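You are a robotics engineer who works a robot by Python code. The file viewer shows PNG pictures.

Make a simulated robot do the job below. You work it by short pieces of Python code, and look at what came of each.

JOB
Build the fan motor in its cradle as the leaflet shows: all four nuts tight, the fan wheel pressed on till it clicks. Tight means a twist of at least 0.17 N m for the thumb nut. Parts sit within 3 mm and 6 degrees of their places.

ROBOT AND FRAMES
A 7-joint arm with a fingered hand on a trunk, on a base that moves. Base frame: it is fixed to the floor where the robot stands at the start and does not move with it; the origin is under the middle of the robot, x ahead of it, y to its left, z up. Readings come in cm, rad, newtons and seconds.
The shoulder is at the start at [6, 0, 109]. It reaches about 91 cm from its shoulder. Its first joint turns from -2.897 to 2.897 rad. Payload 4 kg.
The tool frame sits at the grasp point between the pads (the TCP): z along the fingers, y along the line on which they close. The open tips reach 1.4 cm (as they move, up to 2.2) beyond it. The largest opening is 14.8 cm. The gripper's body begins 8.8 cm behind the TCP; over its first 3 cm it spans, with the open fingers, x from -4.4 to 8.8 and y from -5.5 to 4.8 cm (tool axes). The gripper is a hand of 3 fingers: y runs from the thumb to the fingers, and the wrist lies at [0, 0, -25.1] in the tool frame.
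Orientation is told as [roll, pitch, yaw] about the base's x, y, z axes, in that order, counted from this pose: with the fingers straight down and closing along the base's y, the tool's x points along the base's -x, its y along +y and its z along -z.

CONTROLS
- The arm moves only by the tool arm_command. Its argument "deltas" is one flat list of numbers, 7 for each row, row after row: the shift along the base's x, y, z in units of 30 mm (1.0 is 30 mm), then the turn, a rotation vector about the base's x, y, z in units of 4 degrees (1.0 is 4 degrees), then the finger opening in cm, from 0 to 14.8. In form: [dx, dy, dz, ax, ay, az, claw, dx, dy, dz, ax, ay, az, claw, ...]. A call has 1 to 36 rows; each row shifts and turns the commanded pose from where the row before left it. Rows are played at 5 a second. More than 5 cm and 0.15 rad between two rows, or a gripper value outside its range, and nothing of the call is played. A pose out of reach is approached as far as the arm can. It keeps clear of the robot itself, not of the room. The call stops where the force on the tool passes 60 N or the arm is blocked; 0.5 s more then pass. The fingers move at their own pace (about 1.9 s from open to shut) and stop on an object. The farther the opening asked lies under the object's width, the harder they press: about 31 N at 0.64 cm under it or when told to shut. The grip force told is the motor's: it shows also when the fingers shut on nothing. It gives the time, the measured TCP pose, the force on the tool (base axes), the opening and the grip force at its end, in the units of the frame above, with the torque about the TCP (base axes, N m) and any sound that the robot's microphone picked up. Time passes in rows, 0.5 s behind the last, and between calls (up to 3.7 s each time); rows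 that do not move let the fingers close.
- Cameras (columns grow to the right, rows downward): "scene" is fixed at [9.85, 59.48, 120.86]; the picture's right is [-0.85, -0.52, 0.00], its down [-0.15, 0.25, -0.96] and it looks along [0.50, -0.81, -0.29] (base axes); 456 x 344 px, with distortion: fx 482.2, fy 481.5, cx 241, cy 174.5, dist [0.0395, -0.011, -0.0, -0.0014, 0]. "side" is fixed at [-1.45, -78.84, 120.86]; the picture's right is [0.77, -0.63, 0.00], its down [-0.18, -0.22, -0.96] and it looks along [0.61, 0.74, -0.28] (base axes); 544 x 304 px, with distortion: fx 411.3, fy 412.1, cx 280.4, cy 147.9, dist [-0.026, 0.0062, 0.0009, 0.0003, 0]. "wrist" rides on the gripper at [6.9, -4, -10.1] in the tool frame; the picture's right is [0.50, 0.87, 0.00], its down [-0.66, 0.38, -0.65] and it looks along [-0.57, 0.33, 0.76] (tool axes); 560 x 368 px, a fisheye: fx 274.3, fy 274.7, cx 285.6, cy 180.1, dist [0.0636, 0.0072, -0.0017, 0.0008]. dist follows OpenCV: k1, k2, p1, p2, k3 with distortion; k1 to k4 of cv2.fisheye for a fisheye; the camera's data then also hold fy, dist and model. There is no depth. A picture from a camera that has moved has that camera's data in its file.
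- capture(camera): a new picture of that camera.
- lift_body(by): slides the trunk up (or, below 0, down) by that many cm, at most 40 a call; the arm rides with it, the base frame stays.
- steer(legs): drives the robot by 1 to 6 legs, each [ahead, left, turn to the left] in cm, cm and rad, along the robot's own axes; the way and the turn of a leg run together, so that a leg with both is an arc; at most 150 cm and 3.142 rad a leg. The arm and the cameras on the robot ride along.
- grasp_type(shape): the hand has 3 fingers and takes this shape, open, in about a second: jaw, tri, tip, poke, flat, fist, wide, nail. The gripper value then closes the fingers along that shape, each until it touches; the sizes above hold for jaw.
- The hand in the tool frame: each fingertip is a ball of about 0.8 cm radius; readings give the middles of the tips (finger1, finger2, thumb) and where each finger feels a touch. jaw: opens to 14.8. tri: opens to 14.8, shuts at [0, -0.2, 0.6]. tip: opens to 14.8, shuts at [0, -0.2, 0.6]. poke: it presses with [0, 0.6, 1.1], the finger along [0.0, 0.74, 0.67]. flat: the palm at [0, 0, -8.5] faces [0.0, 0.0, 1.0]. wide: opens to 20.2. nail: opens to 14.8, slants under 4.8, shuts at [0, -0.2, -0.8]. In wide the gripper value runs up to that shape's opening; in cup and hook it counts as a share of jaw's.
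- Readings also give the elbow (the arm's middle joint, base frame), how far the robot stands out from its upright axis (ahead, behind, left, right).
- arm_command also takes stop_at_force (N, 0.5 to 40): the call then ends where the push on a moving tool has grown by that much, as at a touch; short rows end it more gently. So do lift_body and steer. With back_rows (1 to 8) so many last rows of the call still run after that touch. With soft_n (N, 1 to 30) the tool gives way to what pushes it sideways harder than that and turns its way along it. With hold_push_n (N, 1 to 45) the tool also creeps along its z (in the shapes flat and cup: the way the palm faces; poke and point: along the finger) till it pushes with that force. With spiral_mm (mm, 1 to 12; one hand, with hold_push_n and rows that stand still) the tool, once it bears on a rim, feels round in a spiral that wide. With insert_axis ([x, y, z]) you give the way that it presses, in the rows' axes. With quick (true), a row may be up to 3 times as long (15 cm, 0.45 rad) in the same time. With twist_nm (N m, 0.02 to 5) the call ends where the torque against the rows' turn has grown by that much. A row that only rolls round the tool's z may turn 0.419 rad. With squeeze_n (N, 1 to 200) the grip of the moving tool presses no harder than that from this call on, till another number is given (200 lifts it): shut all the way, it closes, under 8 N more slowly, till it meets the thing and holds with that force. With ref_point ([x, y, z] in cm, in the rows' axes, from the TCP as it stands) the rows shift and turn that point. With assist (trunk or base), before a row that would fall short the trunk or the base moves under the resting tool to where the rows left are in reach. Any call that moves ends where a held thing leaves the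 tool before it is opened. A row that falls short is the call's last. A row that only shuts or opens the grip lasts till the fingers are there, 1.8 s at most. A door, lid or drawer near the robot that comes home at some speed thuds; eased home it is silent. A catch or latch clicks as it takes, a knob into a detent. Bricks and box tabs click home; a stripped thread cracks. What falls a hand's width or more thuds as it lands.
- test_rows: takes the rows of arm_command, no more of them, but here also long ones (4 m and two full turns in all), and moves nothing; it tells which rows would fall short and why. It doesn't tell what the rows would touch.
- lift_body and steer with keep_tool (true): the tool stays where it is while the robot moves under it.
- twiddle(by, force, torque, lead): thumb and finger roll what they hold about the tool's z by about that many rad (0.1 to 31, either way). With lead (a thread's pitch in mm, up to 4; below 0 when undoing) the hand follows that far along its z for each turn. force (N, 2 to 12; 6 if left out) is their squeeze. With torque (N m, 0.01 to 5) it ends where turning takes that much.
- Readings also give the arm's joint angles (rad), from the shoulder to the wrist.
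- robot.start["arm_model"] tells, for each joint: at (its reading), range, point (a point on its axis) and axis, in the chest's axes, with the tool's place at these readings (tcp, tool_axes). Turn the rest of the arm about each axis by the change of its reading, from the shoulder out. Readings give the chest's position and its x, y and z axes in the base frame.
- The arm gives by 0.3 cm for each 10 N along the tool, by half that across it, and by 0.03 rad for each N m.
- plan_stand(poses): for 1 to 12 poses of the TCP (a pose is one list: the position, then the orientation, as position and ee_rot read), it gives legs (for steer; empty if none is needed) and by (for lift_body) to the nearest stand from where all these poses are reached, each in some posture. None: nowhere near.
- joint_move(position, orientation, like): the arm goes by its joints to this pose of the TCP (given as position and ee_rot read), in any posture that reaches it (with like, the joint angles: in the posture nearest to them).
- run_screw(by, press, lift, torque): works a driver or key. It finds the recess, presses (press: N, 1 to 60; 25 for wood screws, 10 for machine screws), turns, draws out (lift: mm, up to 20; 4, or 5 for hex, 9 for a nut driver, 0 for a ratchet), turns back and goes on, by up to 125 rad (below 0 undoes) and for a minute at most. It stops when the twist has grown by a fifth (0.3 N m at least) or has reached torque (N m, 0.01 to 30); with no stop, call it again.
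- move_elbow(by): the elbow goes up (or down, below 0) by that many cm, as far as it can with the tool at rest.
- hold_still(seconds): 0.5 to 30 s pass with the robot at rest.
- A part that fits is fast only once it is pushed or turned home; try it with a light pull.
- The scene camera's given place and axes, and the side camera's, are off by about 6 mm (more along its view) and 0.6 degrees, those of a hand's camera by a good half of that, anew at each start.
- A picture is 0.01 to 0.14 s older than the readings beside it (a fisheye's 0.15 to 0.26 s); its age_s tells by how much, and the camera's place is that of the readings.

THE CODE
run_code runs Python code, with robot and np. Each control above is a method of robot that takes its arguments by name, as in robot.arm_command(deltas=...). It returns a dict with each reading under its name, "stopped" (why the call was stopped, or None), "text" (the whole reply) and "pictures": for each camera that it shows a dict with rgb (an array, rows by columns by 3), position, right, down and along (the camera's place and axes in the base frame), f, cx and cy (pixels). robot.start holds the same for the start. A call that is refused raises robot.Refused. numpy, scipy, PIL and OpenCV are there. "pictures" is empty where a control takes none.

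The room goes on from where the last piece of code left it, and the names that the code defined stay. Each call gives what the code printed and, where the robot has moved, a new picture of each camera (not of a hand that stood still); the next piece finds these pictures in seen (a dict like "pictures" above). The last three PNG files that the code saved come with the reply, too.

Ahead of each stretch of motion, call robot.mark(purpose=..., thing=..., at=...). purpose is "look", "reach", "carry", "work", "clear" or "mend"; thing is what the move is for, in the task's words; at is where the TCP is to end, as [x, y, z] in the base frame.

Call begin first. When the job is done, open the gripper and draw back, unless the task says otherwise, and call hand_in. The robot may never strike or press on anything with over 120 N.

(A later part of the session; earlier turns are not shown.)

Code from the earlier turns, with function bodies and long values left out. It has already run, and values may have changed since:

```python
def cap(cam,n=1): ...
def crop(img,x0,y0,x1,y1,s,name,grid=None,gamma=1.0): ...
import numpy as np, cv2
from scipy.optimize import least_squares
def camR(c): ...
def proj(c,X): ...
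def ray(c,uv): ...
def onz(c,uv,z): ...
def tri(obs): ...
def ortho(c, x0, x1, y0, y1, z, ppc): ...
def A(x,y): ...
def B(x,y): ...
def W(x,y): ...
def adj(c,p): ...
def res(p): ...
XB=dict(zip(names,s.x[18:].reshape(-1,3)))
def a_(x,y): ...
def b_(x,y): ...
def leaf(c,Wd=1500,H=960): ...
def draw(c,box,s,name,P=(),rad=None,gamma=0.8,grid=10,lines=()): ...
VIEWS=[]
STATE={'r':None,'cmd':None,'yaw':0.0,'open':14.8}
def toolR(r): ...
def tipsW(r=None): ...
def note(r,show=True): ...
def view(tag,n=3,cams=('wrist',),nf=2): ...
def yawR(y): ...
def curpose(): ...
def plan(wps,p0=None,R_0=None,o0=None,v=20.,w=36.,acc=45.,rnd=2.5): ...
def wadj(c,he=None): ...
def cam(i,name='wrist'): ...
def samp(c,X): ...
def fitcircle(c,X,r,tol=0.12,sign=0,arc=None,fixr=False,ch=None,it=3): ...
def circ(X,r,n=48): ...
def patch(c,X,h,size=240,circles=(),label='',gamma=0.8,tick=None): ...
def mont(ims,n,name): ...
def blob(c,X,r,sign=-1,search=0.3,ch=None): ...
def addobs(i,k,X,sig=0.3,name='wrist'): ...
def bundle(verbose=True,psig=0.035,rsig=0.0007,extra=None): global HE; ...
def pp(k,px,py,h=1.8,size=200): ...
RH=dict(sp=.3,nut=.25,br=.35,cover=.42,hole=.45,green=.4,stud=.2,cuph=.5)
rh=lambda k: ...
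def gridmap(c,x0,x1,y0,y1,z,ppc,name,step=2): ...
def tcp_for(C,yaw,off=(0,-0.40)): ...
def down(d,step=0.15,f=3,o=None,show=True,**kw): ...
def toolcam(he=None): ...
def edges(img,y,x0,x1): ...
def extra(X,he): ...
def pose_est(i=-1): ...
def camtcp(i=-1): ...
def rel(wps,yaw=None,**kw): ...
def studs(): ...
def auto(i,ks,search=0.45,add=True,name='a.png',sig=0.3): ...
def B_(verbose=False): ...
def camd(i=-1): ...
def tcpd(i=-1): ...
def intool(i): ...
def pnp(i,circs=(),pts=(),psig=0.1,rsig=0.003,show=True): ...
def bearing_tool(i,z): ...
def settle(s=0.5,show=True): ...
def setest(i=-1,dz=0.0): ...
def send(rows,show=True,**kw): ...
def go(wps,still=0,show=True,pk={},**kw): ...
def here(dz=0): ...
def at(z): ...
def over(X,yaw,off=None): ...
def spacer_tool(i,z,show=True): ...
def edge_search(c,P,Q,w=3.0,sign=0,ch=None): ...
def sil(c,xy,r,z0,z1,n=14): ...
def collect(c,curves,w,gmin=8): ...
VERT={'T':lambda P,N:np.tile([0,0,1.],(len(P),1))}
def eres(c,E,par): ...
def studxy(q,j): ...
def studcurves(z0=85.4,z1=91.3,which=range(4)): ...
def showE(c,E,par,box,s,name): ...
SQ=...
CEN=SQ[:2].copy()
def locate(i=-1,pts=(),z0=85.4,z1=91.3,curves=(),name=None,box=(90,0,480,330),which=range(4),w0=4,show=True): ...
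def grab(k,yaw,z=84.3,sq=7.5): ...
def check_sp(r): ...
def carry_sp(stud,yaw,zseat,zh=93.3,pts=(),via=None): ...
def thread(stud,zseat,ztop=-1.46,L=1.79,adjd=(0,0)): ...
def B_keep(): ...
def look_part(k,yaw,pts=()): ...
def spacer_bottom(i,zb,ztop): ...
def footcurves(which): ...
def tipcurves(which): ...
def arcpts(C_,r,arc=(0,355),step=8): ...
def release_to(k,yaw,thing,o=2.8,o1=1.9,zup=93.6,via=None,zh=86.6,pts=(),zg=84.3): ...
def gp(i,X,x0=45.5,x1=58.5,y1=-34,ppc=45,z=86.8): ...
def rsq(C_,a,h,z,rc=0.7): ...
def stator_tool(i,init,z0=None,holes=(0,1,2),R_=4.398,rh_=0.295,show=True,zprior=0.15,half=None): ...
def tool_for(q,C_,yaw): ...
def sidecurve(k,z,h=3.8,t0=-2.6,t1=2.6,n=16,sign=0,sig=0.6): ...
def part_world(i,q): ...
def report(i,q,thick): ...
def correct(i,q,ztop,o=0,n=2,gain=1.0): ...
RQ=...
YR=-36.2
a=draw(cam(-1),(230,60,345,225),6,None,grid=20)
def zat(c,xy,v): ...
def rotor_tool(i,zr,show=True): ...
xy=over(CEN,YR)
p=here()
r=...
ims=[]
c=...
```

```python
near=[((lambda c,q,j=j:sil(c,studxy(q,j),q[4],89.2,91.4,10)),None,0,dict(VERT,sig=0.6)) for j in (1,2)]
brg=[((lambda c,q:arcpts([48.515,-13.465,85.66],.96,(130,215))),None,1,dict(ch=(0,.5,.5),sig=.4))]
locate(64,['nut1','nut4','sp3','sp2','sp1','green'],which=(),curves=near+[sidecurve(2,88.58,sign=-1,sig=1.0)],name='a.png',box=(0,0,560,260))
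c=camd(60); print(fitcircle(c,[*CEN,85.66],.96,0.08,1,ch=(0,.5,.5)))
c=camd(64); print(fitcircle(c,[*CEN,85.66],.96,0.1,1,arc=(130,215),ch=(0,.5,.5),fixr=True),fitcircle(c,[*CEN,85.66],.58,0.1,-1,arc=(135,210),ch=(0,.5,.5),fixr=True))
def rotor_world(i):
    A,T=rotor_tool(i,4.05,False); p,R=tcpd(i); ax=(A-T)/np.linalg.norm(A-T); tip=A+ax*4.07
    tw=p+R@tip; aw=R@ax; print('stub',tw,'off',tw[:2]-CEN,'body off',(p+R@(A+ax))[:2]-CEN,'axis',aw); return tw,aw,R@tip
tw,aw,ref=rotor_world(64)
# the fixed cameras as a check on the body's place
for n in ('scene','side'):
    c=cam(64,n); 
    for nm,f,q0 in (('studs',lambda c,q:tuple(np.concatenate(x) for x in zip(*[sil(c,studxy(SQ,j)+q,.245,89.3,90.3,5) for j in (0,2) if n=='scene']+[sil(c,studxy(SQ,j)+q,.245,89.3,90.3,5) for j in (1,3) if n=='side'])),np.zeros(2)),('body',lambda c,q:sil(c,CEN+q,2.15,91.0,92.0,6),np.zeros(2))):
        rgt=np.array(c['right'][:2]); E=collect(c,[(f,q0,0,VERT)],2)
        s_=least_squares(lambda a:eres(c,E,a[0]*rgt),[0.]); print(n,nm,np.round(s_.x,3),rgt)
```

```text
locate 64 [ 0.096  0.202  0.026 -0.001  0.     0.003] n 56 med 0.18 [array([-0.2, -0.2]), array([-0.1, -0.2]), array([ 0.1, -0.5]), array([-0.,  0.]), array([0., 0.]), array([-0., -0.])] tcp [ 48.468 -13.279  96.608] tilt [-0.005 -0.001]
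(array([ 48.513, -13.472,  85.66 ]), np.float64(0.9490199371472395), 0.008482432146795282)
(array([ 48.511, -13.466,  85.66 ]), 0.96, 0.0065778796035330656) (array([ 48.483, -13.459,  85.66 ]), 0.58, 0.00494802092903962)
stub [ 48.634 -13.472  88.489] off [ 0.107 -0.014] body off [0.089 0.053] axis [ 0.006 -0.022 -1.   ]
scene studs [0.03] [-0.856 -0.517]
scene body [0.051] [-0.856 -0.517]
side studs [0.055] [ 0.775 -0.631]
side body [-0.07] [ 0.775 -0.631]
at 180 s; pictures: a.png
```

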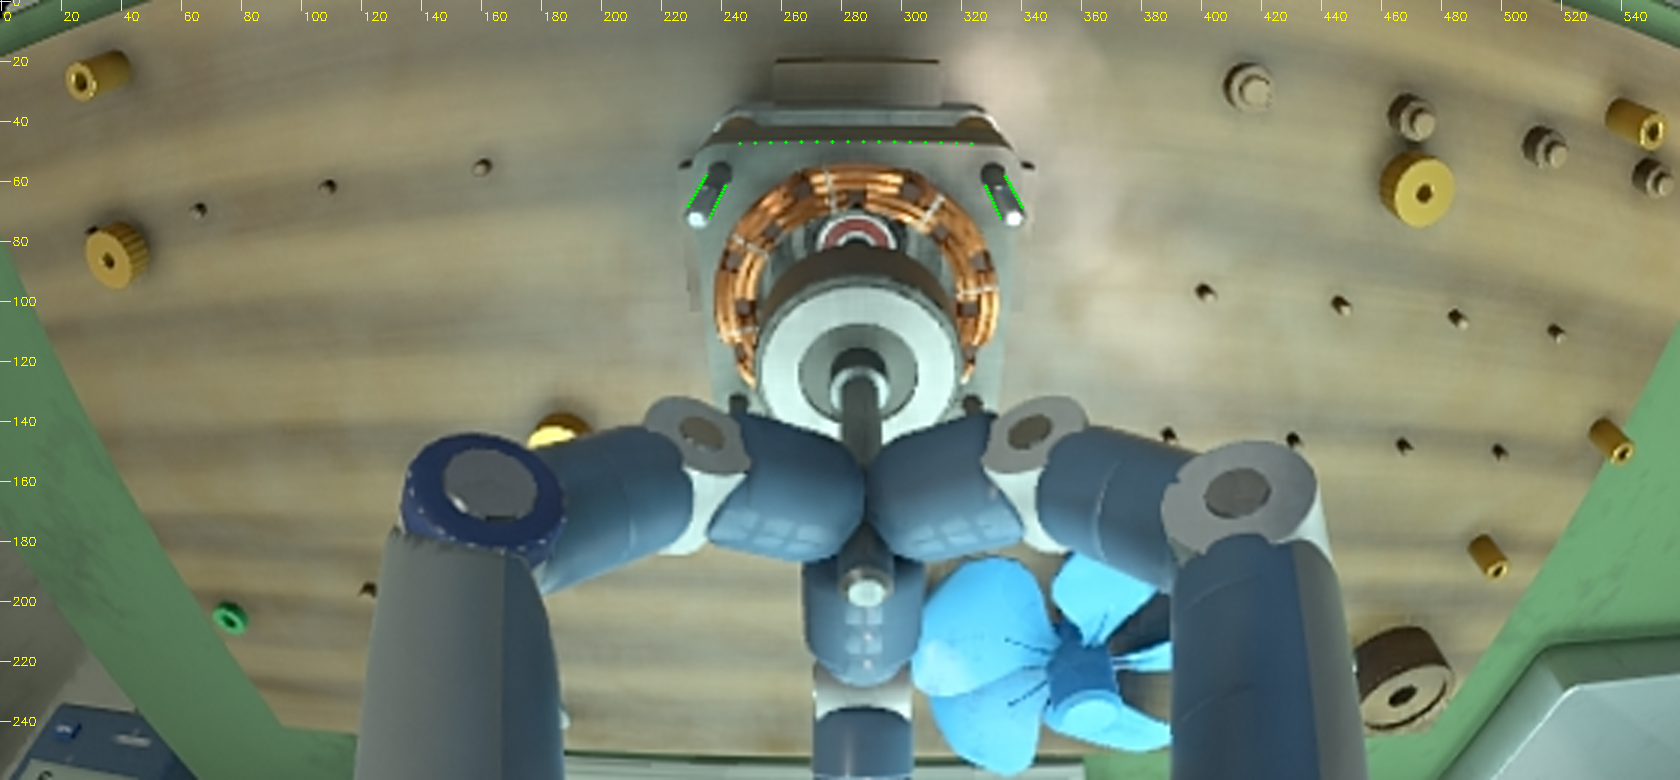

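```python
import inspect
import dis,io,contextlib
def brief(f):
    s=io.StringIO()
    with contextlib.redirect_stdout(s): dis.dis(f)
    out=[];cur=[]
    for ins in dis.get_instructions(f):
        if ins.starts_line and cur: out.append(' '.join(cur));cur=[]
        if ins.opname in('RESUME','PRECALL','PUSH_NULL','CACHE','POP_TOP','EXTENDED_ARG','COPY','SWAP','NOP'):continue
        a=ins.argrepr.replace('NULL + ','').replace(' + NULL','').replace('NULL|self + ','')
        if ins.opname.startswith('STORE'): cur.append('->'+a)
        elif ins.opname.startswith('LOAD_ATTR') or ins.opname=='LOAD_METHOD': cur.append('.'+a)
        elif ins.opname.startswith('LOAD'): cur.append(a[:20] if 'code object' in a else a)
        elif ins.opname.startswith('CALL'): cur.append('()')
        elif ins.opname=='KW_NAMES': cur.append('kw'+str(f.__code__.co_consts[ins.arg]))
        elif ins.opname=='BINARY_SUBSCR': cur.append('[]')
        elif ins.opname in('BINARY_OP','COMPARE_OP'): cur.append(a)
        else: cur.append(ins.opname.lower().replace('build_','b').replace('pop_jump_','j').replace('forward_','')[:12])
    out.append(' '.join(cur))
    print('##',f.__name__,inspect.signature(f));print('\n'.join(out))
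for f in [send,go,down,note,here,at,over,setest,release_to,grab,carry_sp,thread,locate,look_part,correct]: brief(f)
c=camd(64)
draw(c,(130,20,450,330),3,'a.png')
```

```text
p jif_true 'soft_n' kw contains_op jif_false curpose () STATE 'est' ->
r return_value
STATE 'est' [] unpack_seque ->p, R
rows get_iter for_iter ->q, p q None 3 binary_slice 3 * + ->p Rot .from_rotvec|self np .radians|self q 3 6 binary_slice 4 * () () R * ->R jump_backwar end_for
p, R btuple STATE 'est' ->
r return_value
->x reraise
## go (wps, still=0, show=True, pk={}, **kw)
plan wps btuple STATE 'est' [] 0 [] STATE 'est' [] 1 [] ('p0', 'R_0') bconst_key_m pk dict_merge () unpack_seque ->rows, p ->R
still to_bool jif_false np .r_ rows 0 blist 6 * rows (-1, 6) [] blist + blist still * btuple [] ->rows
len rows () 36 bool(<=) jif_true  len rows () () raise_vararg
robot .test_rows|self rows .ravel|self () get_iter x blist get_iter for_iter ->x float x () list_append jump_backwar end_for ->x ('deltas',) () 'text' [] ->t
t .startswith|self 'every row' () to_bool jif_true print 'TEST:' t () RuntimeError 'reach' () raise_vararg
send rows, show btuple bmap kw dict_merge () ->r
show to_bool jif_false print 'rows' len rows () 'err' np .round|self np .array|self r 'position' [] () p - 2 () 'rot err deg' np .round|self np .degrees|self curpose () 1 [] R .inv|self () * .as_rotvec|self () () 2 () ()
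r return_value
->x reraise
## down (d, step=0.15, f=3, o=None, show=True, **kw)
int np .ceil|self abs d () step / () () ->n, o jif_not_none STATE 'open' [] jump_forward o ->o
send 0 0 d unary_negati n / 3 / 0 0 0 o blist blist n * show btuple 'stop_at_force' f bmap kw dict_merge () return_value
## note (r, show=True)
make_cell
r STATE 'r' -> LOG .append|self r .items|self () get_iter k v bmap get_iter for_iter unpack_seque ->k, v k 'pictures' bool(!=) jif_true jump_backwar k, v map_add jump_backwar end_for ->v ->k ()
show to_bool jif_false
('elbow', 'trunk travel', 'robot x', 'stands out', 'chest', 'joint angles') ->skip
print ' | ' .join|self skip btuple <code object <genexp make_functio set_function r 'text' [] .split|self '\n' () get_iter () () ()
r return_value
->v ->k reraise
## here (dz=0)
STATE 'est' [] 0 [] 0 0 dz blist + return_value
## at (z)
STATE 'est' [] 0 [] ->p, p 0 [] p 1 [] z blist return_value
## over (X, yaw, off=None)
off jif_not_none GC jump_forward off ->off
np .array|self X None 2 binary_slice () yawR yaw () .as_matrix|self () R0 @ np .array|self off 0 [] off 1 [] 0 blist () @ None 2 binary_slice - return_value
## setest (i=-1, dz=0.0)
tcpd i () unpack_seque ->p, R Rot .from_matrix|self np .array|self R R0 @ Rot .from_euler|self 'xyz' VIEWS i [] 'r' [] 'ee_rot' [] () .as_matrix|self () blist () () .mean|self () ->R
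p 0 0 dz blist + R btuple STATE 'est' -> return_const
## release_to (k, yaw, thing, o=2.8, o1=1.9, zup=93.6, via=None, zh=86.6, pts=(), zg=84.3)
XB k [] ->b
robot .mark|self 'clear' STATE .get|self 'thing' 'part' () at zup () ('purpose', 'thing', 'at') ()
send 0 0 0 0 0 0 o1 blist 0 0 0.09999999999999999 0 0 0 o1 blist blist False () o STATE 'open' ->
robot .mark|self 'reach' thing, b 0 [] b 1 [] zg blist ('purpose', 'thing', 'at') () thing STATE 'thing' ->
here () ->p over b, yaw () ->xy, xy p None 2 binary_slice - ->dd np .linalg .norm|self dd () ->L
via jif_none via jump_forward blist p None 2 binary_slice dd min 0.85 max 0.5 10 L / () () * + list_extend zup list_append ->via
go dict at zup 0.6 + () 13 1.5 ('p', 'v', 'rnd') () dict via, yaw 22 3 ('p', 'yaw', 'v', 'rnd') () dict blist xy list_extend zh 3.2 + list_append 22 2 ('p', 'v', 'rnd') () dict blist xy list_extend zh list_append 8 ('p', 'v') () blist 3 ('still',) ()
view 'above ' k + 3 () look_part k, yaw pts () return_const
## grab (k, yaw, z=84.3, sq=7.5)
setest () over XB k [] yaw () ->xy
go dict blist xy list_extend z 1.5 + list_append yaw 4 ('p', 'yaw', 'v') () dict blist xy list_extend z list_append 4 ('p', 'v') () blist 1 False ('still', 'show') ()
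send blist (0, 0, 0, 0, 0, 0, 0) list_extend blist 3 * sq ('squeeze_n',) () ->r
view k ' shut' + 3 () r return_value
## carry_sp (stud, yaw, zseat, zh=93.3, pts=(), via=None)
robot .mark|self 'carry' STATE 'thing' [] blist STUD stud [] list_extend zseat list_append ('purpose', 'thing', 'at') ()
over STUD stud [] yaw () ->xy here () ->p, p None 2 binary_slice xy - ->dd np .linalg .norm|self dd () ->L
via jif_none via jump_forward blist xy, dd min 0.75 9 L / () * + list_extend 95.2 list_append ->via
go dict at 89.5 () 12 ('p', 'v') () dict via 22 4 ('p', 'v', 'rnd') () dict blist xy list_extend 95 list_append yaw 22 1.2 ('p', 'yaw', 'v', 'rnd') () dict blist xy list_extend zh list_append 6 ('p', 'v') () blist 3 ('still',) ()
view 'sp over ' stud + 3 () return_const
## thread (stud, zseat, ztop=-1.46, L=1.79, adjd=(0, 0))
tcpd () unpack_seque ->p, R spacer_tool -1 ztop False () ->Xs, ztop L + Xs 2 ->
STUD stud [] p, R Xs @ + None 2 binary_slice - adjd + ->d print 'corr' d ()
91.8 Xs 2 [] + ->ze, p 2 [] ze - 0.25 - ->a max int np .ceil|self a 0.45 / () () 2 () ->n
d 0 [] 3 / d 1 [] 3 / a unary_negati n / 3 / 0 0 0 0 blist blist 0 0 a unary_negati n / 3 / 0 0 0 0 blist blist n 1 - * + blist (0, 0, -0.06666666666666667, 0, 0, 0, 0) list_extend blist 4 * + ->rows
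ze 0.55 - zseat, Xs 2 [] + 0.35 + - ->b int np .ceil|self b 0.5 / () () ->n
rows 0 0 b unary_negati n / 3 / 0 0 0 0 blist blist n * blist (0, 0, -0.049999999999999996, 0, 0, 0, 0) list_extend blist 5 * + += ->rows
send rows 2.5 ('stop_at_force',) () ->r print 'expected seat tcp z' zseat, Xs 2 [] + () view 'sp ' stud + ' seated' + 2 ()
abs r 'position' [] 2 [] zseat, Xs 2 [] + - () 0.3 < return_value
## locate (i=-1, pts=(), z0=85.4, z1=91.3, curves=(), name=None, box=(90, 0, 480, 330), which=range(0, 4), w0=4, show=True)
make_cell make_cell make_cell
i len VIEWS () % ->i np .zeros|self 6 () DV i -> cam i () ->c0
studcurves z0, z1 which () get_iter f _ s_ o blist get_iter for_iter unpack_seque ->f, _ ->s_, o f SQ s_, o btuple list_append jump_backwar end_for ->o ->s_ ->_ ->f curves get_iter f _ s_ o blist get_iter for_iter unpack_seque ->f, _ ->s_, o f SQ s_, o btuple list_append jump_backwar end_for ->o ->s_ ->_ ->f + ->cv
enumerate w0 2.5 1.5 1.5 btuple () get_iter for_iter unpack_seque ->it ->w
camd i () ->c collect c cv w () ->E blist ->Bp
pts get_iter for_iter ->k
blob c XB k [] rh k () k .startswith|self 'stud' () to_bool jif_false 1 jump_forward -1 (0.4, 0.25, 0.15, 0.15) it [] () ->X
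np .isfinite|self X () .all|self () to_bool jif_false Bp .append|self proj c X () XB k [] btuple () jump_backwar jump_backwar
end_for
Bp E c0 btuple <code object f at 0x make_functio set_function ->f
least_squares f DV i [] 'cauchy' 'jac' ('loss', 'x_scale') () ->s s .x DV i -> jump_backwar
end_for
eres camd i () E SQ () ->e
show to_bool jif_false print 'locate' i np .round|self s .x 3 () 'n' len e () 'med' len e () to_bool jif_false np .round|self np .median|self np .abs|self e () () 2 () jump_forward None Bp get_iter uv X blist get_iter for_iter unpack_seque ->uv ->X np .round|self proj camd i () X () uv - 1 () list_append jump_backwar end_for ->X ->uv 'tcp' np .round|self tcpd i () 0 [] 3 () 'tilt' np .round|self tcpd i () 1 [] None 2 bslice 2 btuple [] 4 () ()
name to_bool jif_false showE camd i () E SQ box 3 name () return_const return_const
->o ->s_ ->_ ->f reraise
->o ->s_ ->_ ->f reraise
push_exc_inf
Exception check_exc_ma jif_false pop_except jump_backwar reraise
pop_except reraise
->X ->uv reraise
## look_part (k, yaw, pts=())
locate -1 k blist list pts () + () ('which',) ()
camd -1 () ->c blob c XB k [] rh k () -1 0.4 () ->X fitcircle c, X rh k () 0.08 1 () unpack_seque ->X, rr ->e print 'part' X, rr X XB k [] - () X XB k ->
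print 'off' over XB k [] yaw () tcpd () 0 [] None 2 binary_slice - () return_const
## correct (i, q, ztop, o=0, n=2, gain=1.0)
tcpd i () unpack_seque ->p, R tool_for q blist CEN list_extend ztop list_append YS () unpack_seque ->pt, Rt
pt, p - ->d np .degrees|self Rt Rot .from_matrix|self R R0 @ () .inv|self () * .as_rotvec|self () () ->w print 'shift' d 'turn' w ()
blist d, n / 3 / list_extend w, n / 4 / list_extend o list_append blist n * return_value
at 180 s; pictures: a.png
```

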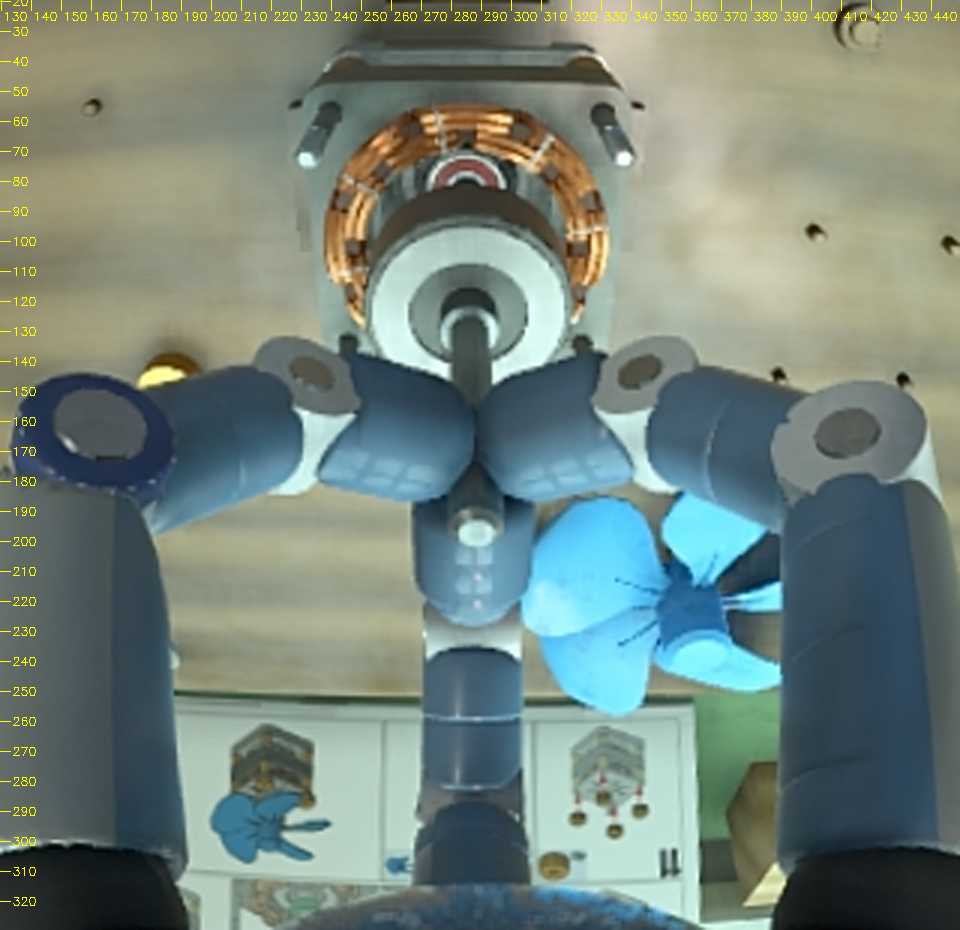

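```python
robot.mark(purpose='carry',thing='rotor',at=[48.5,-13.46,92.75])
rx,ry=np.degrees(0.02),np.degrees(0.005)
rows=[[(-0.08+0.04)/2/3,(-0.165)/2/3,-0.45/3,rx/2/4,ry/2/4,0,0]]*2+[[0,0,-0.45/3,0,0,0,0]]*3+[[0,0,-0.2/3,0,0,0,0]]*10
r=send(rows,stop_at_force=3)
view('rotor lowered',3)
locate(-1,z0=89.2)
draw(camd(-1),(190,30,380,210),5,'a.png')
```

```text
t: 183.5 | position: [48.49, -13.6, 92.76] | ee_rot: [0.012, 0.017, -0.635] | force: [-0.4, 1.0, -1.6] | ft_torque: [-0.01, 0.02, 0.01] | opening: 0.32 | gripper_force: 15.5 | shape: nail | fingertips: [[0.82, 0.51, -0.79], [-0.71, 0.51, -0.82], [0.03, -0.84, -0.82]] | touch: [[0.43, 0.15, -0.61], [-0.32, 0.16, -0.66], [0.01, -0.38, -0.69]] | joints allow a turn about the tool's z of: [5.061, -2.967] | stopped in row 15: the force on the tool changed by as much as was asked; the commanded pose now lies on the row's line, as far along as the tool got
view 65 rotor lowered
locate 65 [ 0.002 -0.026  0.    -0.001  0.     0.002] n 79 med 0.16 [] tcp [ 48.461 -13.552  92.708] tilt [-0.007  0.02 ]
at 184 s; pictures: scene, wrist, side, a.png
```

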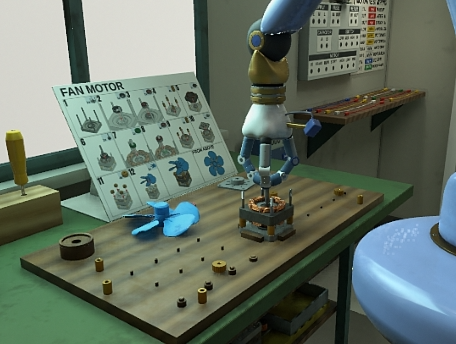

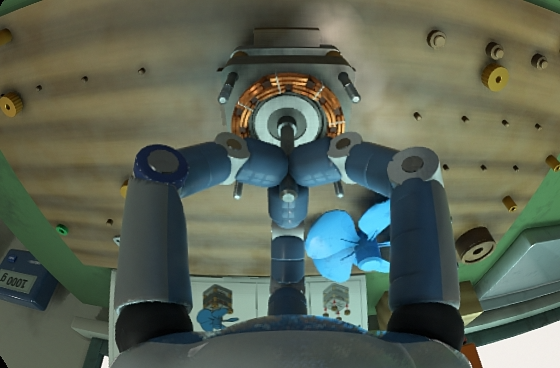

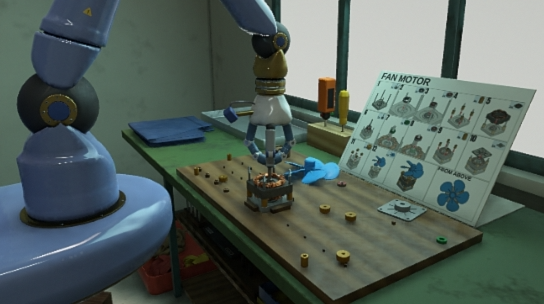

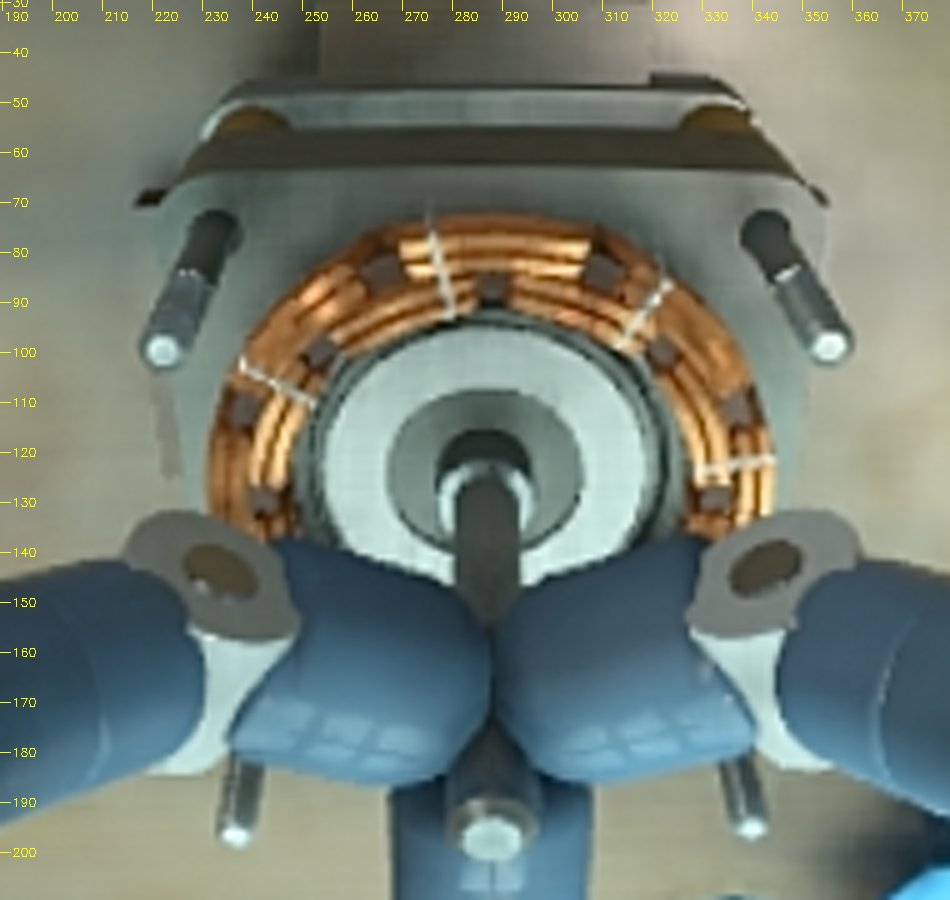

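```python
robot.mark(purpose='work',thing='rotor',at=[48.5,-13.55,92.6])
r=down(0.4,0.08,6,o=0)
view('rotor pressed',3)
locate(-1,z0=89.2)
rotor_world(-1)
draw(camd(-1),(190,30,380,210),5,'a.png')
```

```text
t: 185.2 | position: [48.46, -13.63, 92.66] | ee_rot: [0.012, 0.017, -0.635] | force: [0.4, 0.4, -1.7] | ft_torque: [0.02, 0.0, 0.0] | opening: 0.36 | gripper_force: 15.3 | shape: nail | fingertips: [[0.73, 0.41, -0.83], [-0.71, 0.51, -0.82], [0.01, -0.92, -0.93]] | touch: [[0.38, 0.04, -0.64], [-0.28, 0.25, -0.71], [0.01, -0.37, -0.7]] | joints allow a turn about the tool's z of: [5.061, -2.967] | stopped in row 5: the force on the tool changed by as much as was asked; the commanded pose now lies on the row's line, as far along as the tool got
view 66 rotor pressed
locate 66 [-0.035  0.069  0.     0.     0.001  0.001] n 75 med 0.16 [] tcp [ 48.513 -13.555  92.794] tilt [-0.006  0.021]
stub [ 48.59  -13.485  84.674] off [ 0.063 -0.028] body off [ 0.09  -0.063] axis [-0.009  0.012 -1.   ]
at 185 s; pictures: scene, wrist, side, a.png
```

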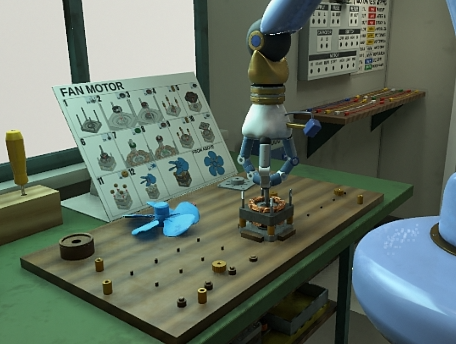

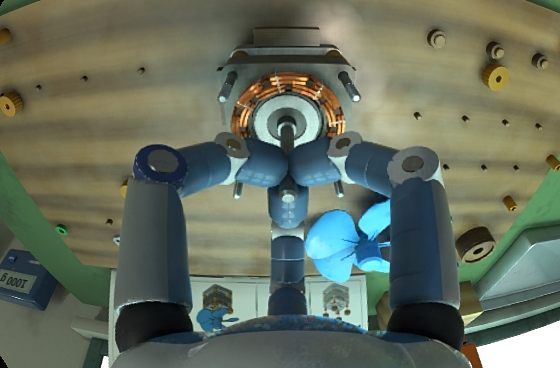

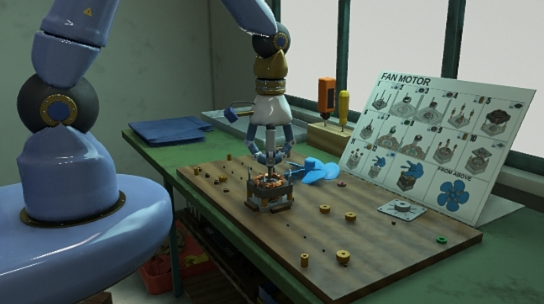

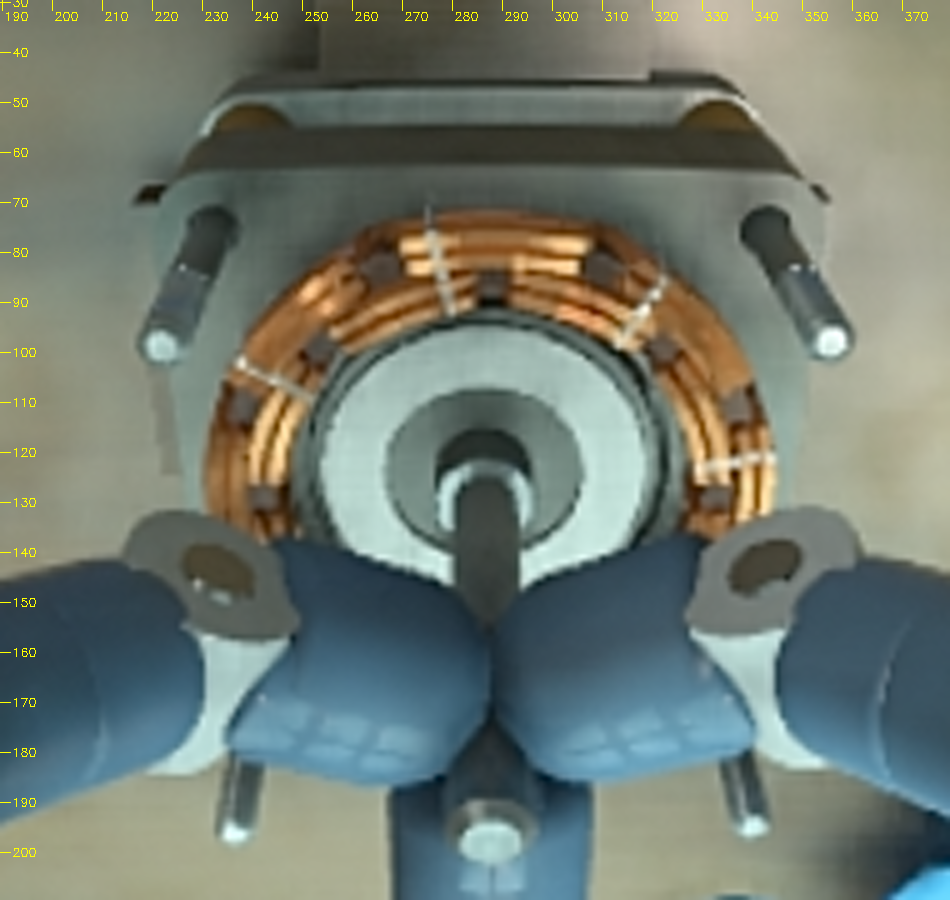

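```python
gridmap(cam(66,'side'),52,76,-54,-28,84.0,30,'a.png',2)
for i,v in enumerate(VIEWS): print(i,v.get('tag'),end='; ')
print({k:np.round(v,2) for k,v in XB.items()})
print(RH)
```

```text
Traceback (most recent call last):
  File "code84", line 1, in <module>
    gridmap(cam(66,'side'),52,76,-54,-28,84.0,30,'a.png',2)
            ~~~^^^^^^^^^^^
KeyError: 'side'
at 185 s; pictures: none, as the robot has not moved
```

```python
brief(view);brief(cam);brief(camd);brief(tcpd);brief(intool);brief(bearing_tool);brief(fitcircle);brief(draw);brief(patch);brief(collect);brief(eres);brief(sil);brief(plan)
view('still',3,cams=('wrist','side','scene'))
gridmap(cam(-1,'side'),52,76,-54,-28,84.0,30,'a.png',2)
for i,v in enumerate(VIEWS): print(i,v.get('tag'),end='; ')
print({k:np.round(v,2) for k,v in XB.items()})
```

```text
tuple () ->a
X h ppc btuple <code object <lambda make_functio set_function ->f
circles get_iter for_iter unpack_seque ->C_, r
onz c proj c circ C_, r () () X 2 [] () ->P cv2 .polylines|self a np .round|self f P () 16 * () .astype|self np .int32 () blist False (255, 0, 255) 1 cv2 .LINE_AA 4 () jump_backwar
end_for
cv2 .drawMarker|self a, size 2 // size 2 // btuple (255, 0, 0) cv2 .MARKER_CROSS 8 1 () cv2 .putText|self a, label (3, 14) 0 0.45 (255, 255, 255) 1 ()
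a return_value
## collect (c, curves, w, gmin=8)
blist ->out
curves get_iter for_iter unpack_seque ->fn, par ->sg, opt
fn c, par () unpack_seque ->P, N
edge_search c, P P, N 0.02 * + w, sg opt .get|self 'ch' () () unpack_seque ->uv, n ->g, ok ->blue
proj c, P () ->u 'T' opt contains_op jif_false opt 'T' [] P, N () jump_forward np .cross|self N blist (0, 0, 1.0) list_extend () ->T proj c, P T 0.02 * + () u - ->tt tt np .linalg .norm|self tt 1 ('axis',) () None None bslice None btuple [] /= ->tt np .c_ tt None None bslice 1 btuple [] unary_negati tt None None bslice 0 btuple [] btuple [] ->nn
ok, g opt .get|self 'gmin' gmin () > & opt .get|self 'blueok' False () blue unary_invert | & ->m
out .append|self fn, uv nn m opt .get|self 'sig' 0.5 () btuple () jump_backwar
end_for
out return_value
## eres (c, E, par)
np .concatenate|self E get_iter fn uv nn m sg blist get_iter for_iter unpack_seque ->fn, uv ->nn, m ->sg proj c, fn c, par () 0 [] () uv - nn * .sum|self 1 () sg / m [] list_append jump_backwar end_for ->sg ->m ->nn ->uv ->fn np .zeros|self 0 () blist + () return_value
->sg ->m ->nn ->uv ->fn reraise
## sil (c, xy, r, z0, z1, n=14)
np .asarray|self xy () None 2 binary_slice np .asarray|self c 'position' [] () None 2 binary_slice - ->d np .linalg .norm|self d () ->L, d L /= ->d, r L / ->s np .sqrt|self 1 s, s * - () ->k blist ->out blist ->N
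(1, -1) get_iter for_iter ->sg
np .array|self d 1 [] unary_negati d 0 [] blist () sg * k * d, s * - ->nn
out .append|self np .c_ np .tile|self np .asarray|self xy () None 2 binary_slice nn, r * + n 1 btuple () np .linspace|self z0, z1 n () btuple [] () N .append|self np .tile|self blist nn list_extend 0 list_append n 1 btuple () () jump_backwar
end_for
np .concatenate|self out () np .concatenate|self N () btuple return_value
## plan (wps, p0=None, R_0=None, o0=None, v=20.0, w=36.0, acc=45.0, rnd=2.5)
p0 jif_not_none curpose () unpack_seque ->p0, R_0
o0 jif_not_none STATE 'open' [] ->o0
np .array|self p0 float () blist ->Ps, R_0 blist ->Rs, o0 blist ->Os blist ->Vs
wps get_iter for_iter ->q
Ps .append|self np .array|self q .get|self 'p' Ps -1 [] () float () () Rs .append|self 'R' q contains_op jif_false q 'R' [] jump_forward 'yaw' q contains_op jif_false yawR q 'yaw' [] () jump_forward Rs -1 [] ()
Os .append|self q .get|self 'o' Os -1 [] () () Vs .append|self q .get|self 'v' v () () jump_backwar
end_for
blist ->D np .zeros|self 3 () blist ->rv
enumerate wps () get_iter for_iter unpack_seque ->i, q
Rs, i 1 + [] Rs, i [] .inv|self () * .as_rotvec|self () ->d
q .get|self 'long' () to_bool jif_false d d np .linalg .norm|self d () / 2 * np .pi * - ->d
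rv .append|self rv -1 [] d + () jump_backwar
end_for
0 blist ->S
range len wps () () get_iter for_iter ->i
S .append|self S -1 [] max np .linalg .norm|self Ps, i 1 + [] Ps, i [] - () np .degrees|self np .linalg .norm|self rv, i 1 + [] rv, i [] - () () w / Vs, i [] * abs Os, i 1 + [] Os, i [] - () 7.5 / Vs, i [] * 0.001 () + () jump_backwar
end_for
np .array|self S () ->S max int S -1 [] 0.02 / () 20 () ->n np .linspace|self 0 S -1 [] n () ->s
np .c_ np .array|self Ps () np .array|self rv () np .array|self Os () btuple [] ->Q
np .stack|self range 7 () get_iter j blist get_iter for_iter ->j np .interp|self s S Q None None bslice j btuple [] () list_append jump_backwar end_for ->j 1 () ->Y
range 1 len wps () () get_iter for_iter ->i
min wps, i 1 - [] .get|self 'rnd' rnd () S i [] S i 1 - [] - 2 / S i 1 + [] S i [] - 2 / () ->h
h 0 bool(<=) jif_false jump_backwar
np .abs|self s S i [] - () h < ->m s m [] S i [] - h + 2 h * / None None bslice None btuple [] ->t
Q i [] Q i 1 - [] Q i [] - h * S i [] S i 1 - [] - / + ->a Q i [] Q i 1 + [] Q i [] - h * S i 1 + [] S i [] - / + ->b
1 t - 2 ** a * 2 t * 1 t - * Q i [] * + t t * b * + Y m -> jump_backwar
end_for
np .array|self Vs () np .clip|self np .searchsorted|self S s () 1 - 0 len Vs () 1 - () [] .astype|self float () ->vl 0.3 vl 0 -> vl -1 -> s 1 [] s 0 [] - ->ds
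range 1 n () get_iter for_iter ->i min vl i [] np .sqrt|self vl i 1 - [] 2 ** 2 acc * ds * + () () vl i -> jump_backwar end_for
range n 2 - -1 -1 () get_iter for_iter ->i min vl i [] np .sqrt|self vl i 1 + [] 2 ** 2 acc * 0.6 * ds * + () () vl i -> jump_backwar end_for
np .r_ 0 np .cumsum|self ds vl 1 None binary_slice vl None -1 binary_slice + 2 / / () btuple [] ->T max int np .ceil|self T -1 [] 0.2 / () () 1 () ->N
np .stack|self range 7 () get_iter j blist get_iter for_iter ->j np .interp|self np .linspace|self 0 T -1 [] N 1 + () T Y None None bslice j btuple [] () list_append jump_backwar end_for ->j 1 () ->Z
np .diff|self Z 0 ('axis',) () ->d
np .c_ d None None bslice None 3 bslice btuple [] 3 / np .degrees|self d None None bslice 3 6 bslice btuple [] () 4 / np .clip|self Z 1 None bslice 6 btuple [] 0 14.8 () btuple [] ->rows
rows Ps -1 [] Rs -1 [] btuple return_value
->j reraise
->j reraise
view 67 still
0 start; 1 after steer; 2 above cup; 3 round cup; 4 cup touch; 5 cup moved; 6 settled touch; 7 nail above cup; 8 nails down; 9 cup shut; 10 cup shut2; 11 cup lifted; 12 cup slipped; 13 cup again; 14 cup shut 14; 15 cup lift2; 16 cup held; 17 cup over base; 18 cup low; 19 cup touch base; 20 cup released; 21 above br1; 22 br1 down; 23 br1 shut; 24 br1 lifted; 25 br1 over base; 26 br1 low; 27 br1 touch; 28 br1 touch2; 29 br1 touch3; 30 br1 touch4; 31 br1 released; 32 br1 pressed; 33 above sp4; 34 sp4 down; 35 sp4 shut; 36 sp over fl; 37 sp on fl tip; 38 sp fl seated; 39 above sp5; 40 sp5 shut; 41 sp over fr; 42 sp fr seated; 43 above sp6; 44 sp6 shut; 45 sp over nr; 46 sp nr seated; 47 above sp7; 48 sp7 shut; 49 sp over nl; 50 sp nl seated; 51 above stator; 52 stator pre; 53 stator shut; 54 stator shut2; 55 stator lifted; 56 stator over studs; 57 stator near; 58 stator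 entering; 59 stator seated; 60 after stator; 61 above rotor; 62 rotor shut; 63 rotor lifted; 64 rotor over bore; 65 rotor lowered; 66 rotor pressed; 67 still; {'corner_nl': array([42.7 , 20.25, 83.69]), 'corner_fl': array([78.24, 16.32, 83.69]), 'corner_nr': array([ 35.49, -45.23,  83.69]), 'corner_fr': array([ 71.04, -49.43,  83.69]), 'stud_nl': array([ 45.74, -10.02,  91.79]), 'stud_nr': array([ 45.08, -16.19,  91.79]), 'stud_fr': array([ 51.26, -16.87,  91.79]), 'stud_fl': array([ 51.92, -10.7 ,  91.79]), 'studb_nl': array([ 45.72, -10.04,  85.02]), 'studb_nr': array([ 45.  , -16.21,  85.03]), 'studb_fr': array([ 51.2 , -16.93,  85.02]), 'studb_fl': array([ 51.88, -10.76,  85.02]), 'hole': array([ 48.5 , -13.47,  84.61]), 'rotor_tip': array([71.31, 10.59, 94.23]), 'sp1': array([63.69, 12.93, 85.57]), 'sp2': array([57.63, 17.1 , 85.57]), 'sp3': array([44.65, 12.25, 85.57]), 'sp4': array([ 71.62, -17.61,  85.57]), 'sp5': array([ 60.36, -25.28,  85.57]), 'sp6': array([ 42.87, -23.13,  85.57]), 'sp7': array([ 39.53, -30.12,  85.57]), 'sp8': array([ 38.06, -36.15,  85.56]), 'nut1': array([47.48,  3.82, 85.1 ]), 'nut2': array([ 54.43, -24.37,  85.1 ]), 'nut3': array([ 55.85, -30.1 ,  85.1 ]), 'nut4': array([ 43.94, -39.1 ,  85.1 ]), 'cup': array([52.12, 16.97, 83.88]), 'br1': array([ 67.07, -20.27,  84.48]), 'br2': array([ 68.11, -16.44,  84.49]), 'green': array([ 62.1 , -46.14,  84.33]), 'cover': array([ 67.36, -34.03,  85.4 ]), 'fan': array([67.07, -6.01, 87.31]), 'stator': array([ 51.87, -40.71,  86.74]), 'cuph': array([52.12, 16.84, 84.01]), 'cup2': array([45.69, 16.87, 84.43]), 'sth0': array([ 55.55, -38.29,  86.52]), 'sth1': array([ 49.45, -37.04,  86.52]), 'sth2': array([ 48.23, -43.14,  86.52]), 'sth3': array([ 54.32, -44.39,  86.52])}
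at 185 s; pictures: a.png
```

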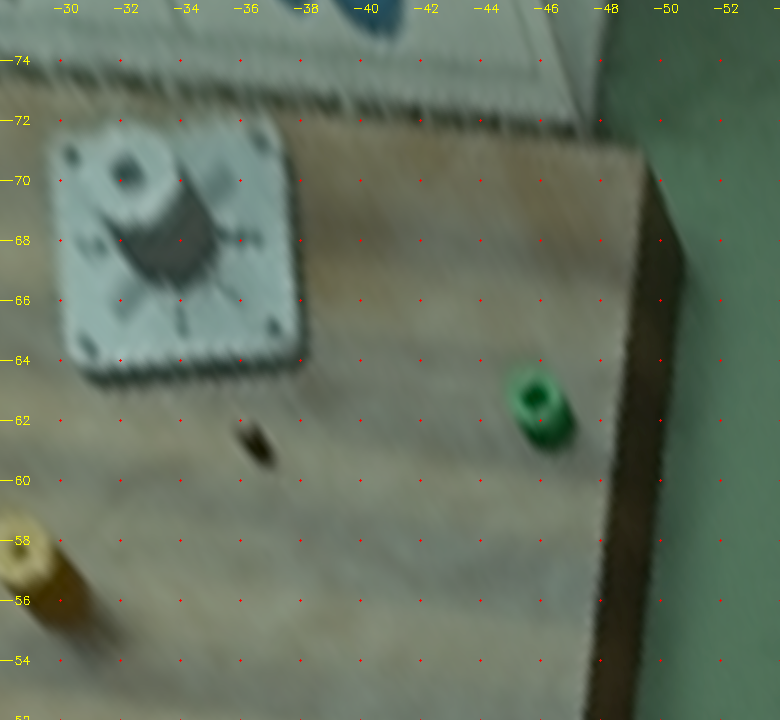

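```python
STATE['thing']='rotor'
setest(-1)
print(RH if 'RH' in globals() else None, rh('green'))
release_to('green',-36.2,'green ring',o=3.1,o1=1.9,zup=96.8,zh=86.4,zg=83.8)
draw(camd(-1),(190,60,380,240),5,'a.png',P=[XB['green']])
```

```text
{'sp': 0.33, 'nut': 0.26, 'br': 0.42, 'cover': 0.42, 'hole': 0.45, 'green': 0.4, 'stud': 0.13, 'cuph': 0.5, 'sth': 0.29} 0.4
t: 190.4 | position: [61.79, -46.13, 86.25] | ee_rot: [-0.004, 0.003, -0.636] | force: [-0.1, -0.6, 0.0] | mean force: [0.03, 0.27, -0.22] | ft_torque: [-0.01, -0.01, -0.01] | opening: 2.94 | gripper_force: 0.2 | shape: nail | fingertips: [[2.09, 1.11, -0.87], [-2.11, 1.17, -0.77], [0.01, -2.42, -0.82]] | joints allow a turn about the tool's z of: [4.887, -1.571]
rows 18 err [-0.2  -0.   -0.15] rot err deg [-0.08  0.27 -0.24]
view 68 above green
locate 68 [-0.062 -0.181 -0.03  -0.     0.001 -0.   ] n 0 med None [array([-0., -0.])] tcp [ 61.886 -46.255  86.226] tilt [-0.003 -0.002]
part [ 62.076 -46.122  84.326] 0.44931197910077153 [-0.02   0.019  0.   ]
off [0.087 0.146]
at 190 s; pictures: scene, wrist, side, a.png
```

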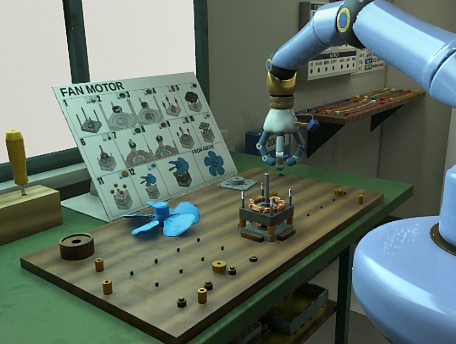

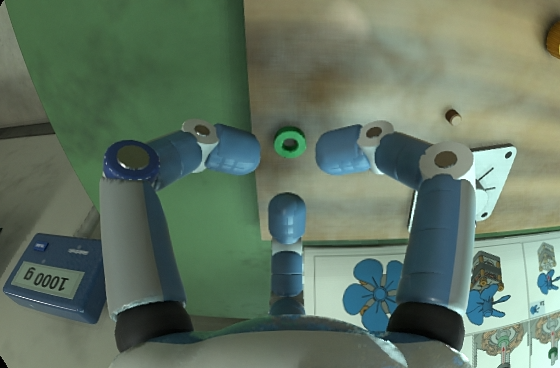

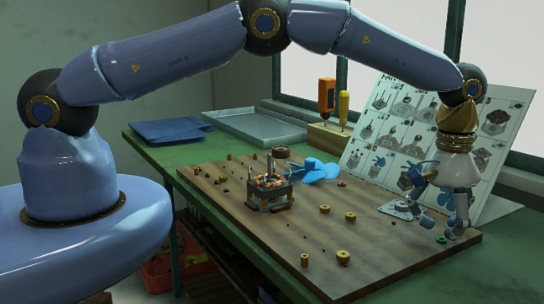

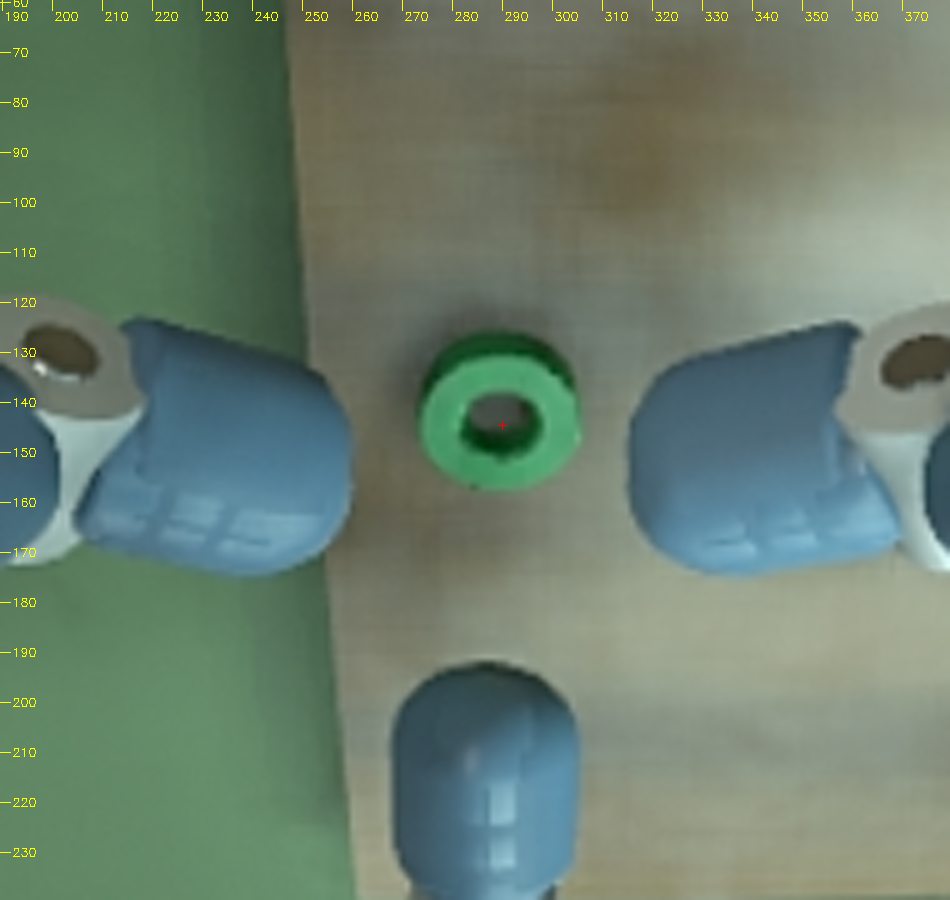

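```python
def flatgrab(k,yaw,sq=14,push=6):
    setest(); xy=over(XB[k],yaw); p=here(); o=STATE['open']
    d=xy-p[:2]; a=p[2]-84.45; n=int(np.ceil(a/0.5))
    rows=[[d[0]/6,d[1]/6,-a/n/3,0,0,0,o]]*2+[[0,0,-a/n/3,0,0,0,o]]*(n-2)+[[0,0,-0.15/3,0,0,0,o]]*7
    r=send(rows,stop_at_force=3)
    view(k+' down',2)
    return r
r=flatgrab('green',-36.2)
locate(-1,['green'],which=())
print('off',over(XB['green'],-36.2)-tcpd()[0][:2])
draw(camd(-1),(190,60,380,240),5,'a.png',P=[XB['green']])
```

```text
t: 193.2 | position: [62.0, -45.92, 83.8] | ee_rot: [-0.004, 0.001, -0.636] | force: [-0.2, -0.5, 1.4] | ft_torque: [0.01, 0.01, 0.0] | opening: 3.09 | gripper_force: 0.2 | shape: nail | fingertips: [[2.09, 1.11, -0.87], [-1.96, 1.18, -0.72], [0.01, -2.42, -0.82]] | touch: [[1.55, 1.21, -0.05], -, -] | joints allow a turn about the tool's z of: [4.887, -1.571] | stopped in row 11: the force on the tool changed by as much as was asked; the commanded pose now lies on the row's line, as far along as the tool got
view 69 green down
locate 69 [ 0.037 -0.107  0.035 -0.    -0.001 -0.   ] n 0 med None [array([-0.,  0.])] tcp [ 61.961 -46.084  83.741] tilt [-0.004 -0.002]
off [ 0.013 -0.025]
at 193 s; pictures: scene, wrist, side, a.png
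```

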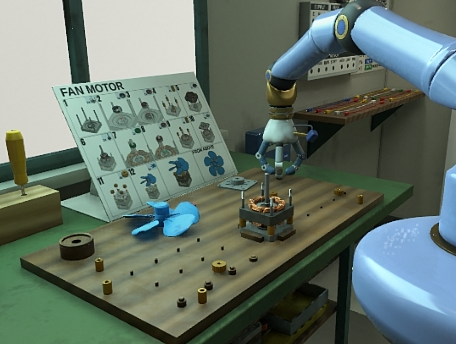

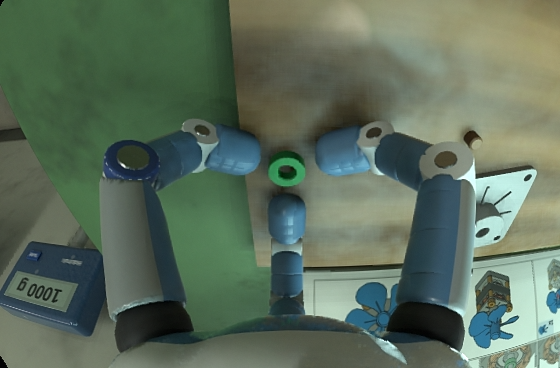

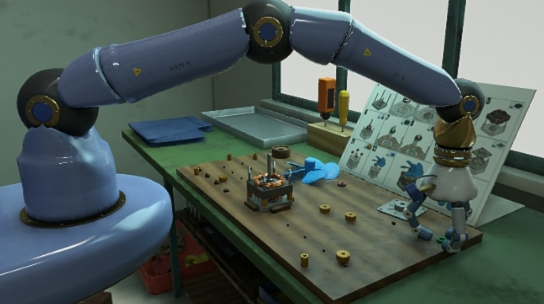

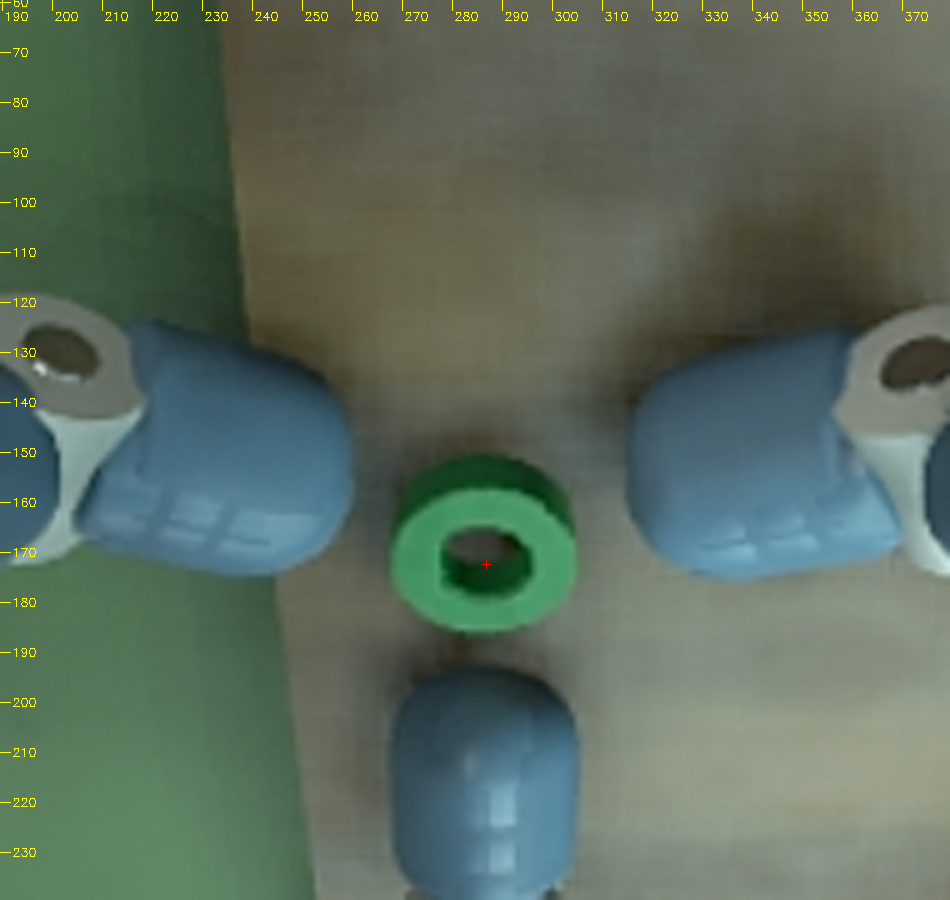

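```python
r=send([[0]*7]*6,squeeze_n=14,hold_push_n=6)
view('green shut',3)
draw(camd(-1),(220,110,350,230),7,'a.png')
```

```text
t: 195.6 | position: [61.81, -45.97, 83.57] | ee_rot: [-0.004, 0.001, -0.636] | force: [0.1, 0.1, 5.0] | mean force: [-0.03, 0.23, 5.18] | ft_torque: [0.05, 0.0, 0.01] | opening: 1.57 | gripper_force: 13.4 | shape: nail | fingertips: [[1.23, 0.62, -0.97], [-1.24, 0.73, -0.93], [-0.07, -1.53, -1.06]] | touch: [[0.79, 0.29, -0.36], [-0.79, 0.41, -0.51], [-0.09, -0.96, -0.46]] | joints allow a turn about the tool's z of: [4.887, -1.571]
view 70 green shut
at 196 s; pictures: scene, wrist, side, a.png
```

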